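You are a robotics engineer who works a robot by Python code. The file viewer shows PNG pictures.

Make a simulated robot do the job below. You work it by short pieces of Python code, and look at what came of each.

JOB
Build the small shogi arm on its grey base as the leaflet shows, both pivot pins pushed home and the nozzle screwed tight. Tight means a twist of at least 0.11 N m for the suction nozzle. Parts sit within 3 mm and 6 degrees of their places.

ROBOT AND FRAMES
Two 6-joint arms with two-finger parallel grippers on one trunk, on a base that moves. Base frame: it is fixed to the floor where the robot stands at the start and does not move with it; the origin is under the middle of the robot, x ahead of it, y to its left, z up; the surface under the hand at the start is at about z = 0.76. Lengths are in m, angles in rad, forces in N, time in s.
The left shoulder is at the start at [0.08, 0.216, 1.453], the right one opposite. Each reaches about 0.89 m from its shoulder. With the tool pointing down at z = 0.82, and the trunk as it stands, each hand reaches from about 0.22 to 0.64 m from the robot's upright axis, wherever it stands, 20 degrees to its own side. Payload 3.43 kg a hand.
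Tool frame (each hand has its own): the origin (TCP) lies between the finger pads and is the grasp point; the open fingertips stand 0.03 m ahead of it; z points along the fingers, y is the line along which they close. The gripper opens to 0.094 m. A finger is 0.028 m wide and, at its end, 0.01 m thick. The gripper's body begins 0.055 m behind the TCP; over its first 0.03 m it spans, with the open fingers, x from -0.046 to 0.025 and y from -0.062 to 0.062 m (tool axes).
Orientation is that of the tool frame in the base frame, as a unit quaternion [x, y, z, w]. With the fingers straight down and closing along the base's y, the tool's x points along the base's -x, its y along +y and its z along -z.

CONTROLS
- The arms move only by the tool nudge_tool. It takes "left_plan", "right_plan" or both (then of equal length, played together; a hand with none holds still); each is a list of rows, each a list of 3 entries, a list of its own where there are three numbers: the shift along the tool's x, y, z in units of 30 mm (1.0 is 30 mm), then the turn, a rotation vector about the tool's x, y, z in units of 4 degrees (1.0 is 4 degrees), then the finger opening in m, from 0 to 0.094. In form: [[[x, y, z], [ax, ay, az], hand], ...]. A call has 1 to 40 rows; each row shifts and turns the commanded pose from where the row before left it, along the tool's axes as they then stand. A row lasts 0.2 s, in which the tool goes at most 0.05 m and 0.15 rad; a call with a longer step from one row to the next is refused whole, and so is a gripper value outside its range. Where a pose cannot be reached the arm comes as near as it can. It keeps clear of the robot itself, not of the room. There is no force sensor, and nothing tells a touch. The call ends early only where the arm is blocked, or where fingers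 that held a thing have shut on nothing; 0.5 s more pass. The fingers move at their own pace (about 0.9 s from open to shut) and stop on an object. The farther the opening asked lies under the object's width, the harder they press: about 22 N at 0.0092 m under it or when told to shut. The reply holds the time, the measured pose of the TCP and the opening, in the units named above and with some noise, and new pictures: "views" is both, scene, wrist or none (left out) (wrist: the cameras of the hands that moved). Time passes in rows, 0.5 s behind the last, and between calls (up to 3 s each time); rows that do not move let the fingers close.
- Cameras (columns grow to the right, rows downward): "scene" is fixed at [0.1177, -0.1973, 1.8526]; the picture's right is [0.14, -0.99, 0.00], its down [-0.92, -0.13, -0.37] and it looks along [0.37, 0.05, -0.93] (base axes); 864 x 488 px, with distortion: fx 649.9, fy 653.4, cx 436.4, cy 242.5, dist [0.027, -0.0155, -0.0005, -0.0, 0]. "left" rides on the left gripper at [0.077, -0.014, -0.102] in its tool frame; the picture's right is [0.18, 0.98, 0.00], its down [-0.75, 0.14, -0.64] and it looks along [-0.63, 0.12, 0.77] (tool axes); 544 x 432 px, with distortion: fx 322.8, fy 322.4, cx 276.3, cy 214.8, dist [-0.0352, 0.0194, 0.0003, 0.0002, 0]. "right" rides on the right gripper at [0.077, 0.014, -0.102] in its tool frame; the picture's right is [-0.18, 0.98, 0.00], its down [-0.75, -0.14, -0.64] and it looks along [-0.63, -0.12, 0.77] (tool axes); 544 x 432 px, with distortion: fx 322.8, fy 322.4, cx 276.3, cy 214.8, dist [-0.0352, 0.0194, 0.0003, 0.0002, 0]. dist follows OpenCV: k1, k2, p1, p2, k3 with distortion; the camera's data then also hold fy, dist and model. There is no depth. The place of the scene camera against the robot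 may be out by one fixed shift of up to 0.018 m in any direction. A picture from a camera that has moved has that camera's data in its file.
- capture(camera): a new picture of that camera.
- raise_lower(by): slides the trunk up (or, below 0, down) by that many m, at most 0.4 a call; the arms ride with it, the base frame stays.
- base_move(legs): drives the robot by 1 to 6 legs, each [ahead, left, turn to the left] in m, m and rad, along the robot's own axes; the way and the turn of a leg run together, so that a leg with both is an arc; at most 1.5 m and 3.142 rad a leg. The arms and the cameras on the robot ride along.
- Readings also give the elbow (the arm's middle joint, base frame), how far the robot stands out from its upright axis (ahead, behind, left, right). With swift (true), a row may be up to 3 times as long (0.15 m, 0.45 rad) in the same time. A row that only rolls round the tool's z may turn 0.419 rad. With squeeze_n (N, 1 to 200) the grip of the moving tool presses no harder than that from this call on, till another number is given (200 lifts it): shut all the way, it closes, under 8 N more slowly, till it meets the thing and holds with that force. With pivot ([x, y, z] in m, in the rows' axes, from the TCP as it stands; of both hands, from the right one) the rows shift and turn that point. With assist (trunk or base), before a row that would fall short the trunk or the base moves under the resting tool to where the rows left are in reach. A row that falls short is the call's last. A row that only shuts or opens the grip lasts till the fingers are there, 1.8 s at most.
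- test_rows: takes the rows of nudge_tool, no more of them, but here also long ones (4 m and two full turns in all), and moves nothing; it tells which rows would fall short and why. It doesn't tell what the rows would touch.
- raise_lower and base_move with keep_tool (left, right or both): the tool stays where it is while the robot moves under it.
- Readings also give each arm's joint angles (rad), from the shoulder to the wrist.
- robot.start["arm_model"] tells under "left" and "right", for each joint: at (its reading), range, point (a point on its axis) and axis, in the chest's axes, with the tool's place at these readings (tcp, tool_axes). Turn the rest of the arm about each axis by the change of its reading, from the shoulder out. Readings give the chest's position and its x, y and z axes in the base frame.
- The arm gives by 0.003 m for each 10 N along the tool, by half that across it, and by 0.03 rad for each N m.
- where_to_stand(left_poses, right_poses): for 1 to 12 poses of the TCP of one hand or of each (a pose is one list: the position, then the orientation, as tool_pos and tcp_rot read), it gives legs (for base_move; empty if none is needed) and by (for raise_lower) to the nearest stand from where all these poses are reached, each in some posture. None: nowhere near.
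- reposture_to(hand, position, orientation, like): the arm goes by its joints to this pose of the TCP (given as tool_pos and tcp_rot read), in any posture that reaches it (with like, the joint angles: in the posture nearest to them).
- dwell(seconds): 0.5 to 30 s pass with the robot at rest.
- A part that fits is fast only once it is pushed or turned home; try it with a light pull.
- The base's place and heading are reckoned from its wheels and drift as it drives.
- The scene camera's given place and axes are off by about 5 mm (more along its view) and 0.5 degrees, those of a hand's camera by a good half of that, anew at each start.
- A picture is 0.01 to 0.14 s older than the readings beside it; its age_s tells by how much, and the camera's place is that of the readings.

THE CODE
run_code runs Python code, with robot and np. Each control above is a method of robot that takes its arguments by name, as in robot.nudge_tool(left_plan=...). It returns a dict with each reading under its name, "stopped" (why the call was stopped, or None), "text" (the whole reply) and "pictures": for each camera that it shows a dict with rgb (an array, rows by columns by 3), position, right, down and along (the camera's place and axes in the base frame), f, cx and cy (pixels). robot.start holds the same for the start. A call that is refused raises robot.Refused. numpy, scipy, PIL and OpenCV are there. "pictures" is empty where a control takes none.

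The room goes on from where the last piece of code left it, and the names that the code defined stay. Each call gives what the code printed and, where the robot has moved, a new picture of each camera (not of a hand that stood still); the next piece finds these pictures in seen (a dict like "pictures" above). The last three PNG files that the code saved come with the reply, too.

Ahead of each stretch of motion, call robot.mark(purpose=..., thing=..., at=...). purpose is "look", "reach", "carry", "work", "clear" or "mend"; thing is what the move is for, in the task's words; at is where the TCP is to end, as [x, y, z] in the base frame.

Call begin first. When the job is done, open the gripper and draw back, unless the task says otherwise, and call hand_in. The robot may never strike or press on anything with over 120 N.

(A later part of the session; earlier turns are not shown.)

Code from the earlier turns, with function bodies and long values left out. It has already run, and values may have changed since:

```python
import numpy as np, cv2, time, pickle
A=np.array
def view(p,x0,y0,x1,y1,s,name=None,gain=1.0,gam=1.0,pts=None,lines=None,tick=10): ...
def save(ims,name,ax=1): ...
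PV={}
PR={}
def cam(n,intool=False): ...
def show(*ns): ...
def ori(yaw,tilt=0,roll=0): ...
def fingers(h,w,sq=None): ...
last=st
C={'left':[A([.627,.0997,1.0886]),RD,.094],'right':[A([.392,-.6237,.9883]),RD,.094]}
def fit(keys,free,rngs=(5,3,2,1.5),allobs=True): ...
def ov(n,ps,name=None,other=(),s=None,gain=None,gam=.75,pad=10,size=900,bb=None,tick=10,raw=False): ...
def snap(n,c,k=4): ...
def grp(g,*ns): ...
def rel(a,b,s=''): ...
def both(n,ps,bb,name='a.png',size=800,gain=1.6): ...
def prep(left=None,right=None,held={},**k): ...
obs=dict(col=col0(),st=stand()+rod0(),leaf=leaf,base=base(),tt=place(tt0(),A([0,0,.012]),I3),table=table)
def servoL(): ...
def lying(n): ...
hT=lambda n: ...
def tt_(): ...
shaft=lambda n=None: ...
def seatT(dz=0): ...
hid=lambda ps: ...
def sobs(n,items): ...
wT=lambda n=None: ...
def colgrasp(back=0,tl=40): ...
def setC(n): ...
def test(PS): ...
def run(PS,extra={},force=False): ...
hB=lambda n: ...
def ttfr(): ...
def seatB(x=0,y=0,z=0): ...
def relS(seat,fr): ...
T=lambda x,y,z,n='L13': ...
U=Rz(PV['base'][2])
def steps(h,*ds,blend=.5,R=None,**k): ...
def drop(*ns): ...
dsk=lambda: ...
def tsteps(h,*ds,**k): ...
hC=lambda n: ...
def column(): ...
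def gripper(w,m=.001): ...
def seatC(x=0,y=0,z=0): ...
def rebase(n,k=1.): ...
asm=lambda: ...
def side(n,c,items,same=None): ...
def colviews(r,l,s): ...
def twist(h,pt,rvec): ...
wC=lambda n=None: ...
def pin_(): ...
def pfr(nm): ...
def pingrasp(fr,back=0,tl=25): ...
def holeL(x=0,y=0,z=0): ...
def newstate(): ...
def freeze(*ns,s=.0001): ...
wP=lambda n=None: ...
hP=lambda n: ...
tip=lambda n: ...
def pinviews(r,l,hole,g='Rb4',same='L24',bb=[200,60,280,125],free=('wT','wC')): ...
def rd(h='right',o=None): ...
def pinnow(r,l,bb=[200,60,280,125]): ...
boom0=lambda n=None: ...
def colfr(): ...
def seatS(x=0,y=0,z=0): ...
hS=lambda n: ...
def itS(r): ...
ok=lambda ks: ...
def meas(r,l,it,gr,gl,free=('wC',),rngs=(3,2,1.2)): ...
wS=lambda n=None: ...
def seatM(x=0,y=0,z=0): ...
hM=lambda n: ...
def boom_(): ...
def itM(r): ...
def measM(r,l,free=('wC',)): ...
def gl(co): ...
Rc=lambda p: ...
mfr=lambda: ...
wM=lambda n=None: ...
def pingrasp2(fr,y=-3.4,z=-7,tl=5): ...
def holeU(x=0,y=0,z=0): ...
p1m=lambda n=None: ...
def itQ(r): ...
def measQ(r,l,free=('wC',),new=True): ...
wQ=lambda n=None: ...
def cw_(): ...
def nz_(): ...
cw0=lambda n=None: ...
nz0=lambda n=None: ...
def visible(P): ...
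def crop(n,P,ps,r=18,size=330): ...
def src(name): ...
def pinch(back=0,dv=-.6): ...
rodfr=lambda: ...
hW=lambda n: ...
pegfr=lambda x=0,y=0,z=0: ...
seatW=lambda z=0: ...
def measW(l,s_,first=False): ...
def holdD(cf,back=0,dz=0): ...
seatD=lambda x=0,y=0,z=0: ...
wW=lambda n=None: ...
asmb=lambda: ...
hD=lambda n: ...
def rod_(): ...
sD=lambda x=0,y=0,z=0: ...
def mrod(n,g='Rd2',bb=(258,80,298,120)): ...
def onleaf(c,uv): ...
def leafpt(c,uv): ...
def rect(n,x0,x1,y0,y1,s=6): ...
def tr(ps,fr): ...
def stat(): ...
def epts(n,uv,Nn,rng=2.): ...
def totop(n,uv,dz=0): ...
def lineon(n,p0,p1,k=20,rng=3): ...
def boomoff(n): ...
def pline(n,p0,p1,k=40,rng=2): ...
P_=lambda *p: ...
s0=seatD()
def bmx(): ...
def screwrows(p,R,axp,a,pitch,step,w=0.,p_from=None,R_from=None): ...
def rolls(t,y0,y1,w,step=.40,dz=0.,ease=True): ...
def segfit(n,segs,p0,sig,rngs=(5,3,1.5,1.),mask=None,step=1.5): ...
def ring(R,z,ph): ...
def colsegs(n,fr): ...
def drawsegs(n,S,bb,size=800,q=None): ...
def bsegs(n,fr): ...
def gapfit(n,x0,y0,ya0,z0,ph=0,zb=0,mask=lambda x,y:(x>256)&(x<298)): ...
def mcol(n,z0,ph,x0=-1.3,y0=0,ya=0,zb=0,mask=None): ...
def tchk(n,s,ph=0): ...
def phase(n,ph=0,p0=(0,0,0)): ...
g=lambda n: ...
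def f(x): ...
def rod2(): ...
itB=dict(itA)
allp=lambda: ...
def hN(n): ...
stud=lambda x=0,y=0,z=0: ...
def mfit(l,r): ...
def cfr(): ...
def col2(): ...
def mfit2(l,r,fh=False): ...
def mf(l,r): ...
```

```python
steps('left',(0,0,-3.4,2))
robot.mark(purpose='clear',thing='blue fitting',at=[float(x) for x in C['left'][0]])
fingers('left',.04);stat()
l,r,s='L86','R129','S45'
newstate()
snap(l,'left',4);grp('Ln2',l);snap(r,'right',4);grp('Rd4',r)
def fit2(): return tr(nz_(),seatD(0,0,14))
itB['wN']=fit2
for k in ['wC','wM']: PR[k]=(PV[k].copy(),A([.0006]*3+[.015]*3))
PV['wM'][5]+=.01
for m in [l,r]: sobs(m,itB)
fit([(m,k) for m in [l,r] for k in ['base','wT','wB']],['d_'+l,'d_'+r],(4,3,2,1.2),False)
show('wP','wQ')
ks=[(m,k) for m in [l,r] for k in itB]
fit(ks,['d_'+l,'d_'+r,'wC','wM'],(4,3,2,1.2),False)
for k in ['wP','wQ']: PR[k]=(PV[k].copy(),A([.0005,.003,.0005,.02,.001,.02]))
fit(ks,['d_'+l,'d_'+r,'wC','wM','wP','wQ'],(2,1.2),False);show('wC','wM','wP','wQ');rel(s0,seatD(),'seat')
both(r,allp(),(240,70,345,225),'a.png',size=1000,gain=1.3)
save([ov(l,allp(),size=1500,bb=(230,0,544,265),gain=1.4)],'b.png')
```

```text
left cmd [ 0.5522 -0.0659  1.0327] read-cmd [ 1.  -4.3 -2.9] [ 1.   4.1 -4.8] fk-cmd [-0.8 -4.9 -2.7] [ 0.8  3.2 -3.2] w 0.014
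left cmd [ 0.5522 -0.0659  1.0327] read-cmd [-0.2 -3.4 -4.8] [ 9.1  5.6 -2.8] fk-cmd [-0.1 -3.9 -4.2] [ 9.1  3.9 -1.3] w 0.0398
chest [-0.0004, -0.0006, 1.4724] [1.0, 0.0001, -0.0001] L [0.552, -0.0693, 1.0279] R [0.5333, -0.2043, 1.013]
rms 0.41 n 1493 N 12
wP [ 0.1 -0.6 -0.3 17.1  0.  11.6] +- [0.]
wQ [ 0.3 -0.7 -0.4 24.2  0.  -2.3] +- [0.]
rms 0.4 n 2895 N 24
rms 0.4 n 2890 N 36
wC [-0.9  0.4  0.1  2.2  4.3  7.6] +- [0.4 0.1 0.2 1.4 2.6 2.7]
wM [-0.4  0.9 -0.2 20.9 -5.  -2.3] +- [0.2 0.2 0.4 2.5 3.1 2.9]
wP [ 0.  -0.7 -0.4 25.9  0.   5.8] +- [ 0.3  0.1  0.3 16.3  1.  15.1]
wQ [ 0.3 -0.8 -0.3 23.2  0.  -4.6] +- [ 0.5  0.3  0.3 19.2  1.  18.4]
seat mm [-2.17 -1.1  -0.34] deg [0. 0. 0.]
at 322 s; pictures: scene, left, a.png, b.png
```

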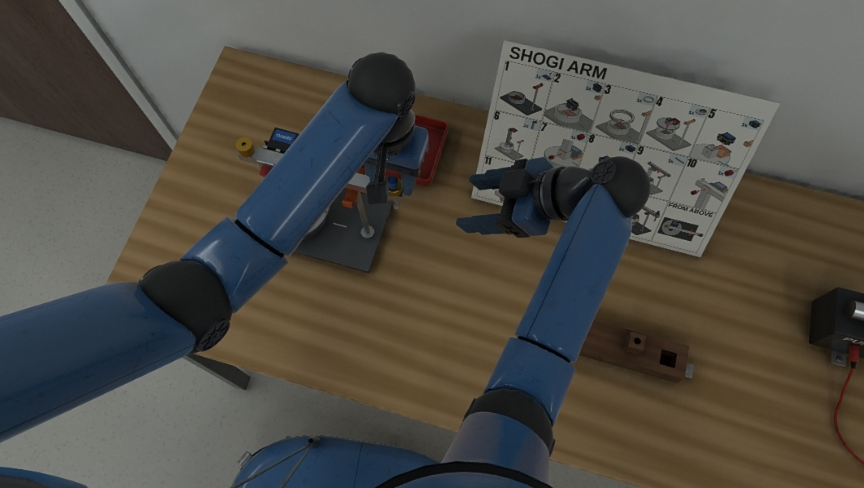

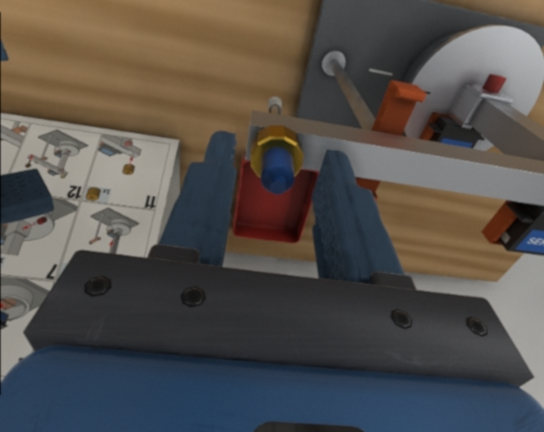

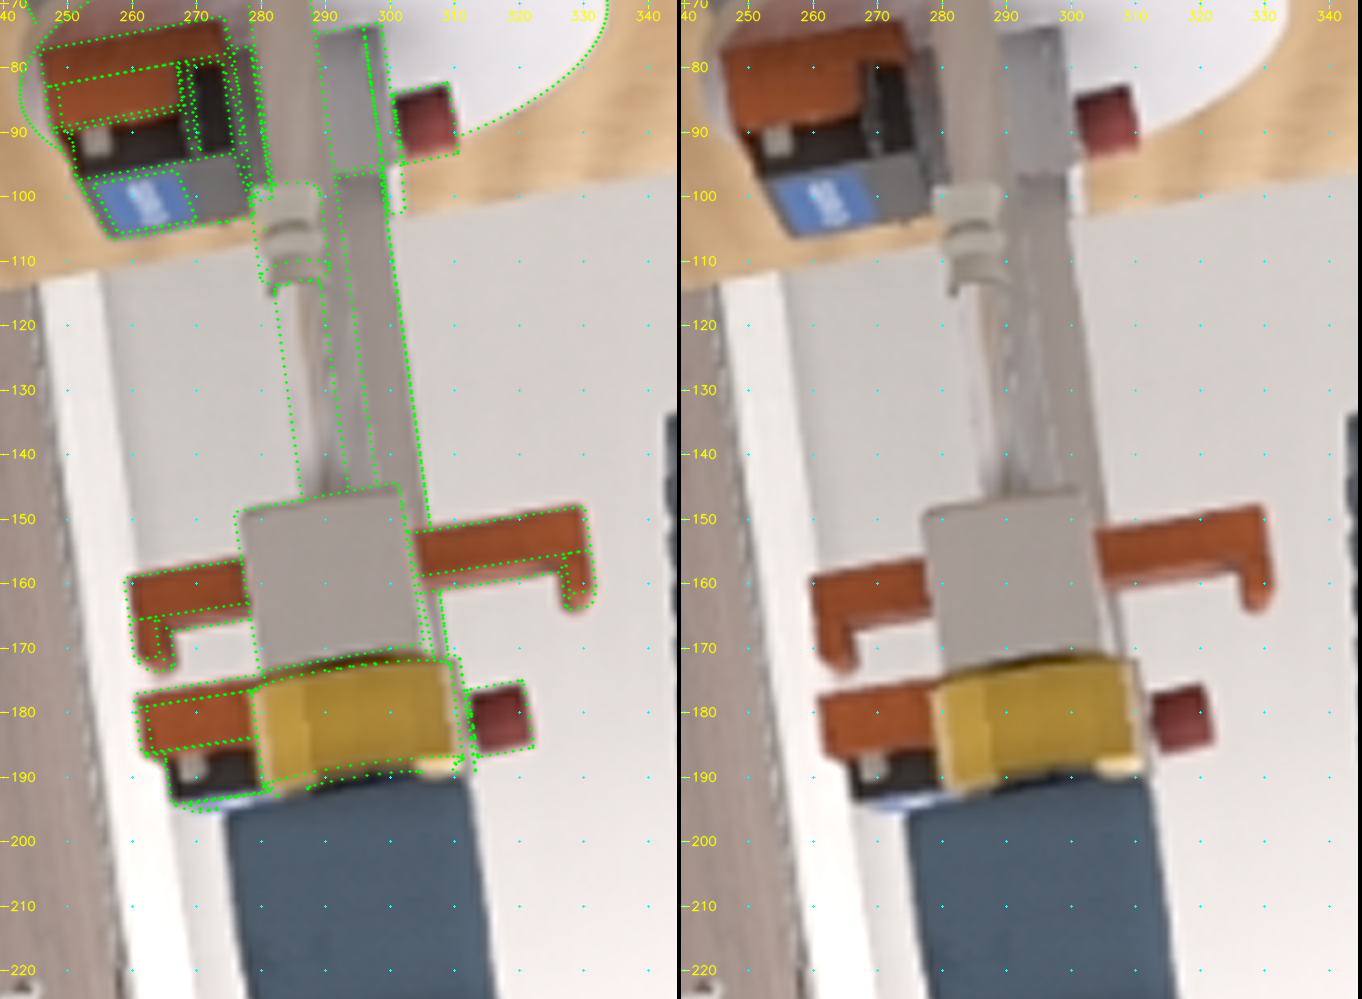

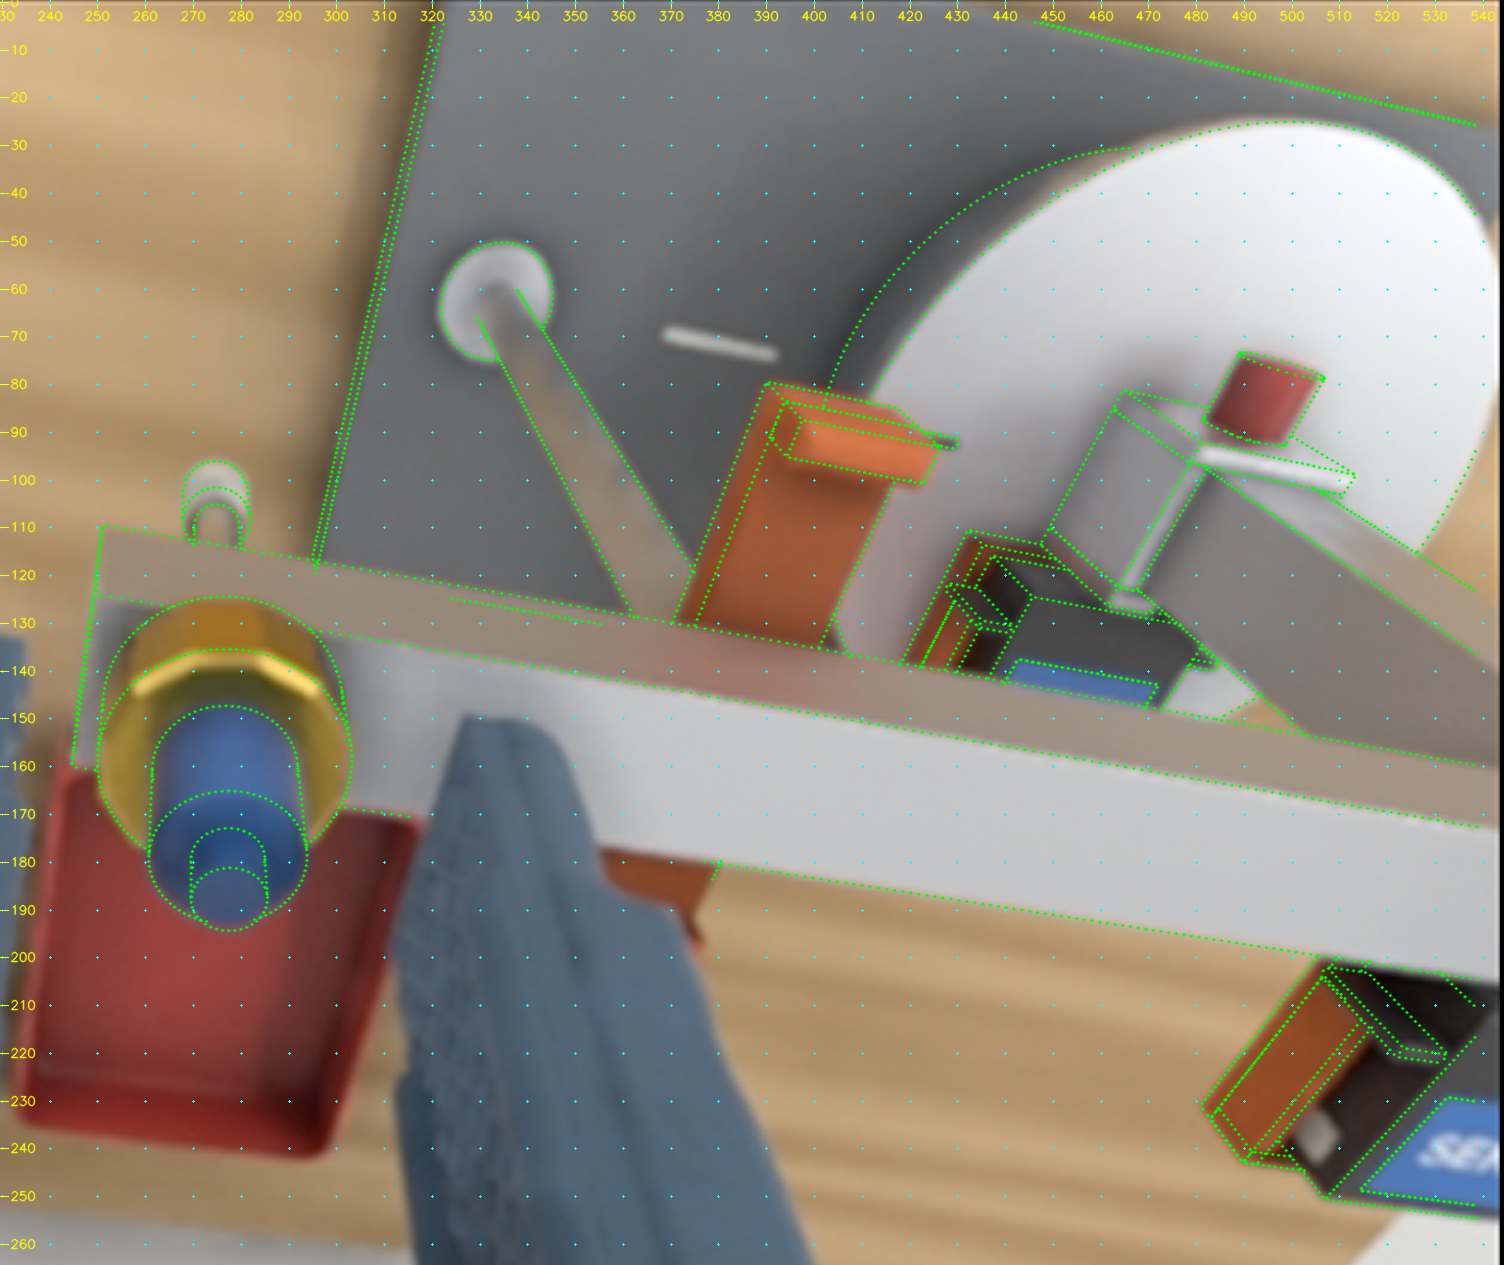

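```python
obs['fitting']=fit2()
t0,R0,_=C['left'];tE=A([.445,.15,1.06])
PS=prep(left=[(t0+[0,0,.04],R0,.06,.025),(t0+[-.04,.05,.06],ori(-8,8),.08),(tE,ori(-8,20),.08)],blend=1.5)
tx=test(PS);print(tx)
```

```text
lean [0, 2, 3, 3, 3, 3, 2, 1, 0, 0]
left 10 rows err 0.0000 margin [1.33 1.09 0.35 2.8  0.05 2.61] end [-0.19 -0.06  2.21 -0.02 -1.81  0.04] elbow [0.1  0.21 1.11] minz 1.11 maxdq 0.21
  step 0.038 0.076
left clear {'fing-rod': (15.4, 0), 'fing-fitting': (11.3, 0)}
arm-arm 0.055 @0 links-obs 0.163 @0
every row is in reach
at 322 s; pictures: scene
```

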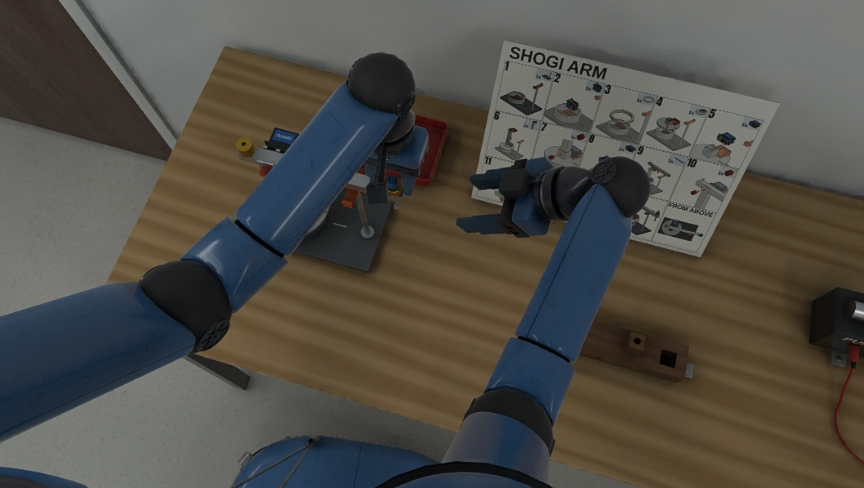

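```python
robot.mark(purpose='clear',thing='blue fitting',at=[float(x) for x in tE])
run(PS)
l,r,s='L87','R130','S46'
newstate()
snap(l,'left',4);grp('Ln3',l);snap(r,'right',4);grp('Rd4',r);snap(s,'scene',4)
for m in [l,r,s]: sobs(m,itB)
dd=['d_'+l,'d_'+r,'d_'+s,'g_Ln3']
fit([(m,k) for m in [l,r,s] for k in ['base','wT','wB']],dd,(5,4,3,2,1.2),False)
ks=[(m,k) for m in [l,r,s] for k in itB]
fit(ks,dd+['wC','wM'],(3,2,1.2),False)
fit(ks,dd+['wC','wM','wP','wQ','wW'],(2,1.2),False);show('wT','wB','wS','wC','wM','wP','wQ','wW');rel(s0,seatD(),'seat')
save([ov(r,allp(),bb=(235,20,345,230),size=1000,gain=1.2,raw=True)[::-1,::-1].copy(),ov(s,allp(),bb=(225,115,420,280),size=1180,gain=1.6,raw=True)],'a.png')
both(l,allp(),(130,20,360,260),'b.png',size=980,gain=1.3)
```

```text
left cmd [0.445 0.15  1.06 ] read-cmd [ 2.7 -1.7 -4.3] [ 5.8  1.9 -7.8] fk-cmd [ 1.8 -2.2 -3.7] [ 7.   3.4 -6.2] w 0.0795
rms 0.4 n 1885 N 24
rms 0.4 n 3791 N 36
rms 0.39 n 3779 N 54
wT [ 0.6 -0.1  1.1  1.4 -5.1 -5.7] +- [0.]
wB [-0.2  0.4 -0.  10.6 -4.6  1.2] +- [0.]
wS [ 0.2 -0.6  0.1  6.8  9.4 14.6] +- [0.]
wC [-0.6 -0.   0.6 -2.5  6.6  3.3] +- [0.1 0.2 0.1 1.4 1.2 2.4]
wM [-0.6  0.6  0.4 17.7 -2.8  2.2] +- [0.1 0.2 0.1 3.8 1.4 2.5]
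wP [-0.  -0.5 -0.5 15.5  0.   8.5] +- [ 0.2  0.2  0.3 17.3  1.  16.9]
wQ [ 0.2 -1.  -0.3 19.4  0.  -8.8] +- [ 0.2  0.2  0.2 17.5  1.  15.8]
wW [-0.4  0.4  0.1 -3.4  0.3 -0. ] +- [0.1 0.2 0.2 4.6 4.5 0. ]
seat mm [-1.73 -1.05 -0.14] deg [0. 0. 0.]
at 324 s; pictures: scene, left, a.png, b.png
```

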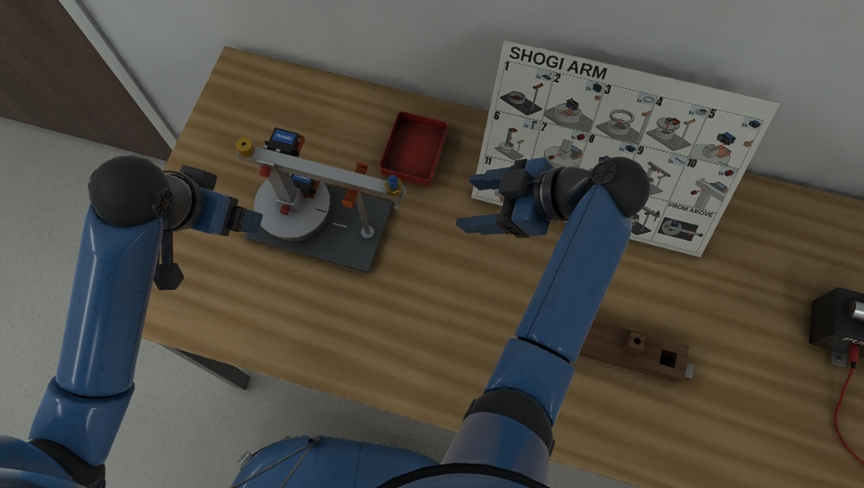

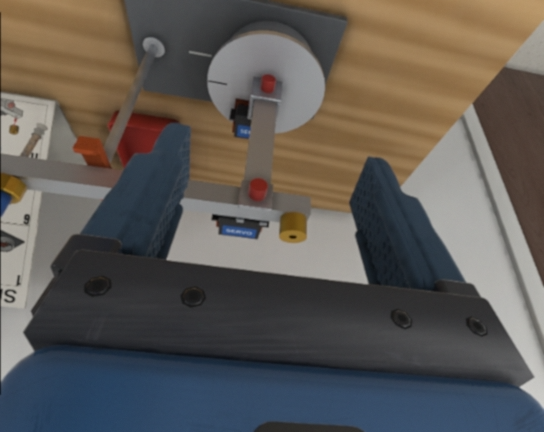

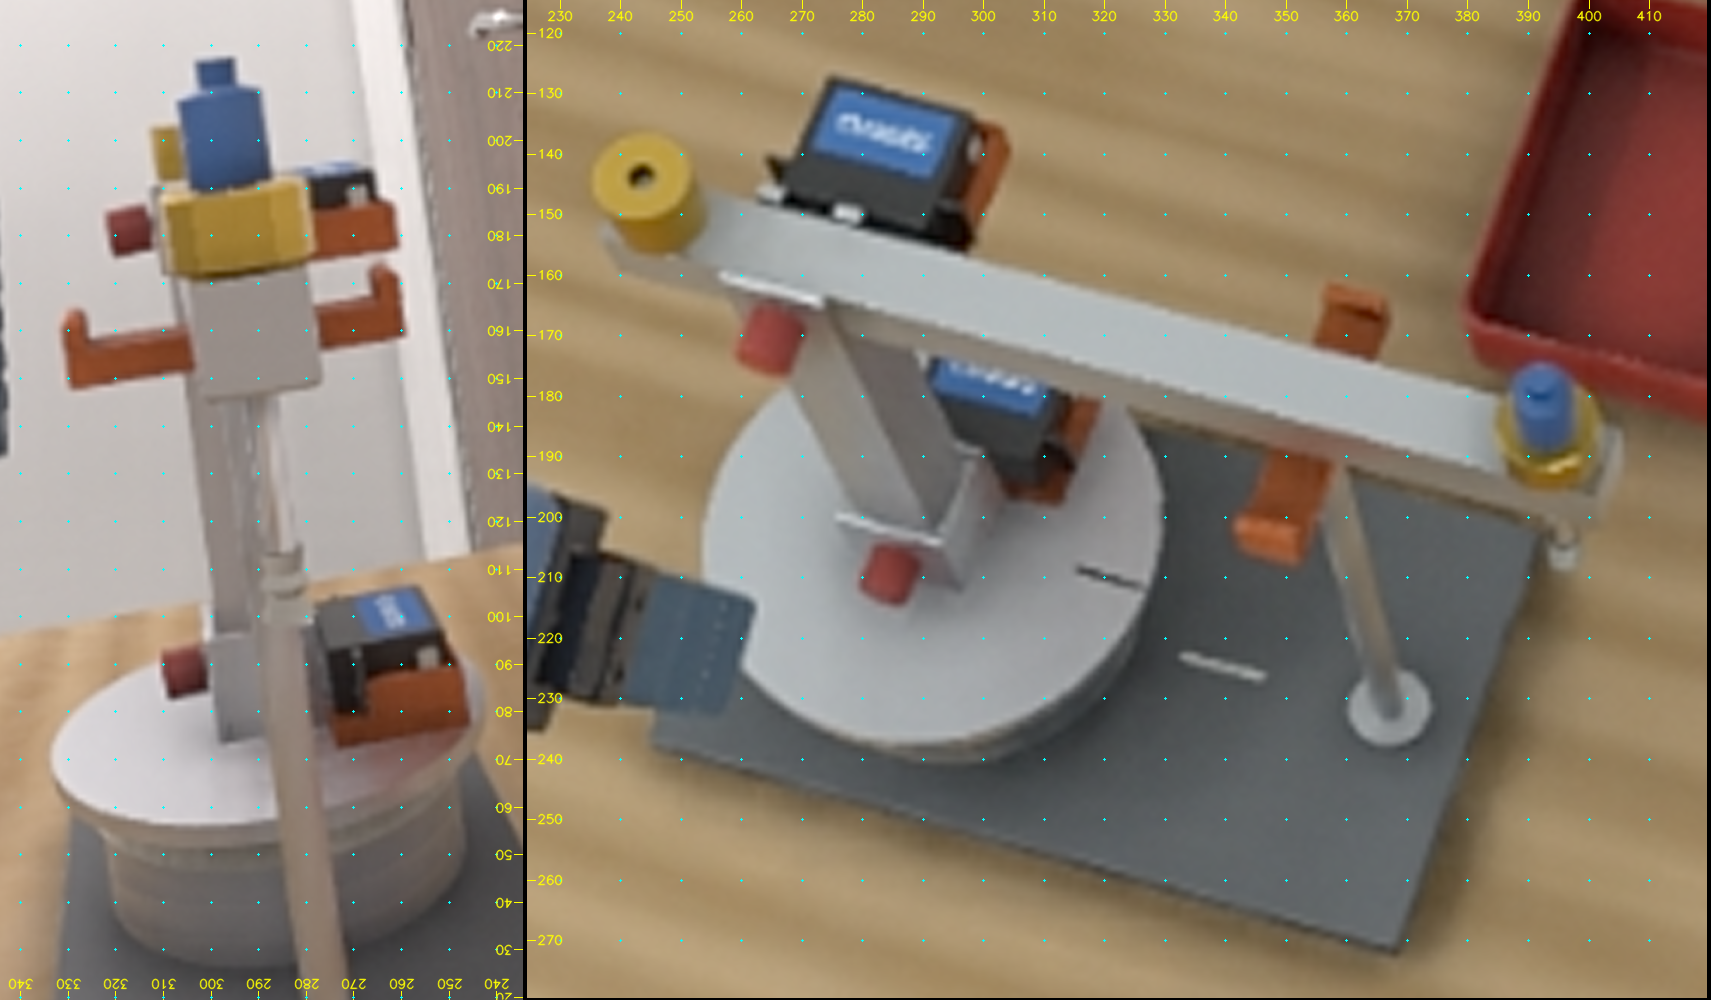

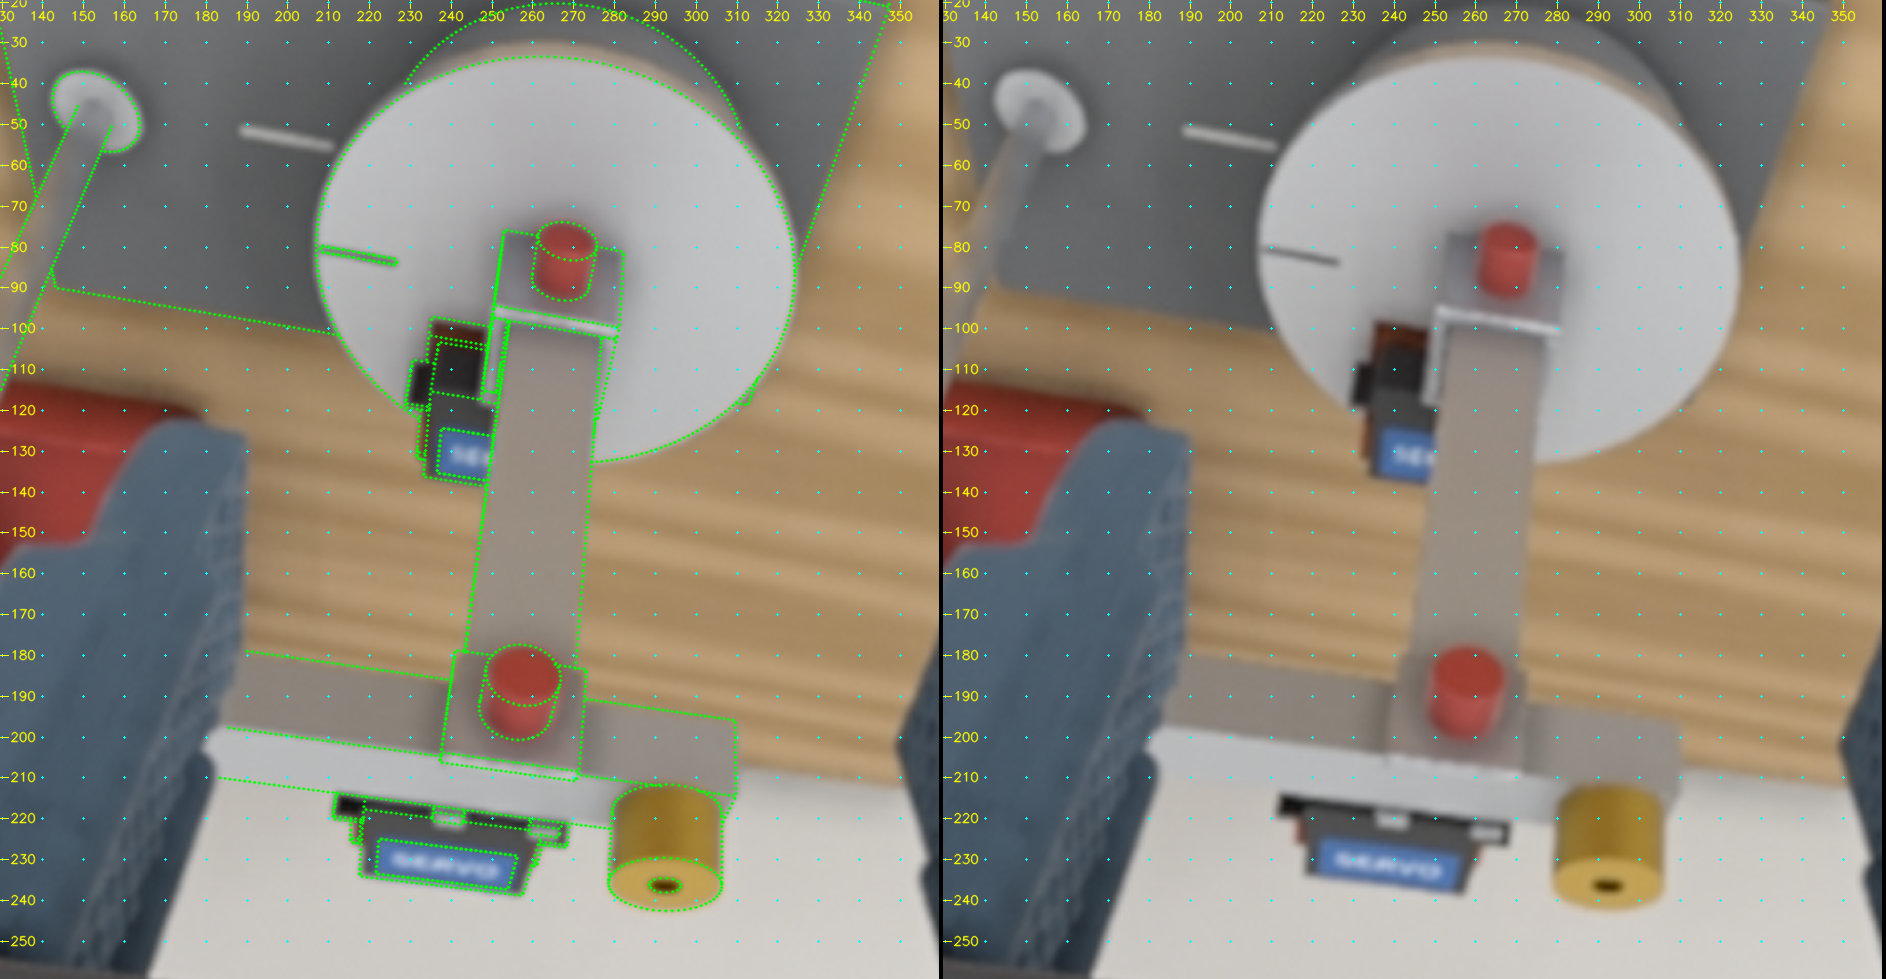

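```python
a=np.clip(A(cam('S0')['rgb'],float)*1.5,0,255).astype(np.uint8);b=np.clip(A(cam('S46')['rgb'],float)*1.5,0,255).astype(np.uint8)
save([a,b],'a.png')
save([view(cam('R130'),290,72,320,102,24,None,1.3),view(cam('R130'),298,166,328,196,24,None,1.3)],'b.png')
print(last['left_width'],last['right_width'])
```

```text
0.0795 0.0599
at 324 s; pictures: a.png, b.png
```

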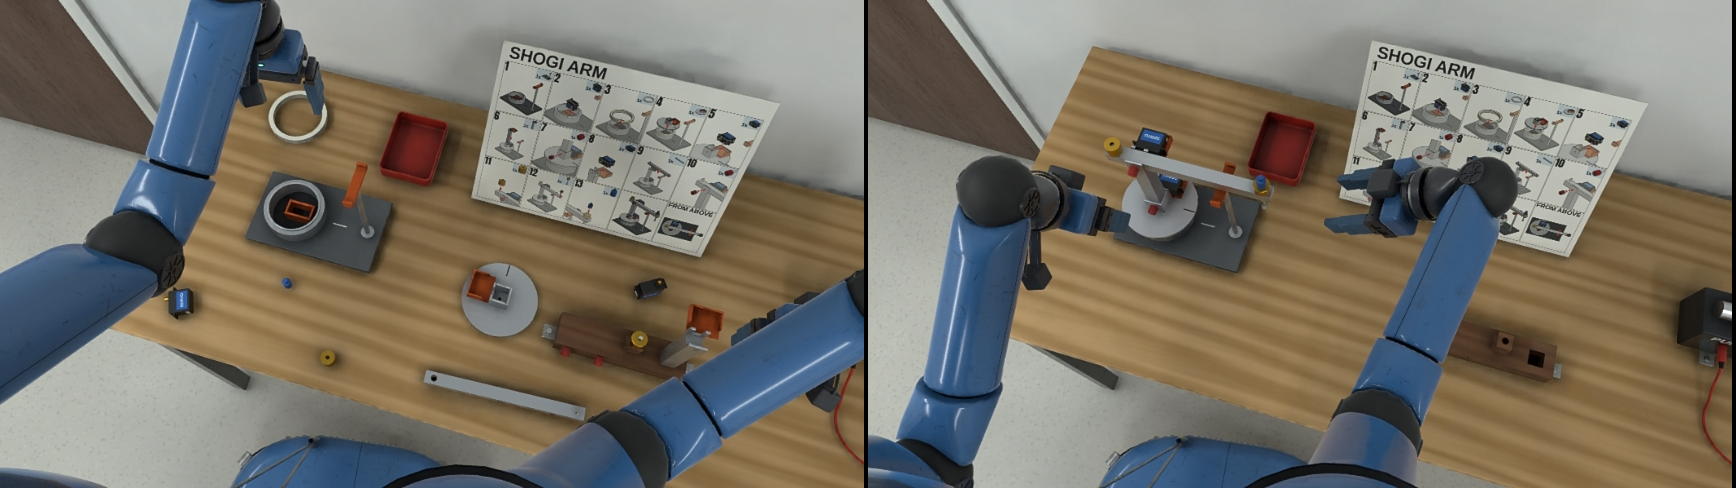

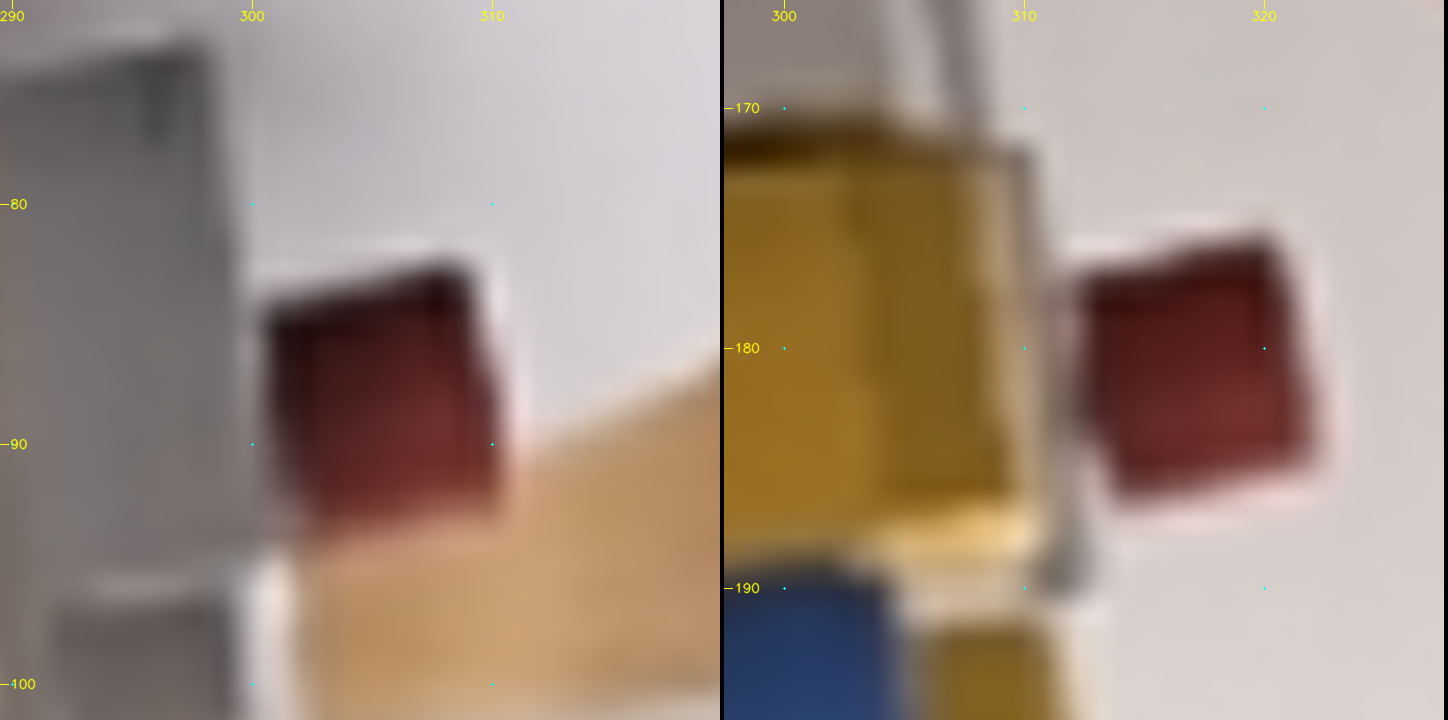

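Request:
hand_in()

```text
Handed in.
```

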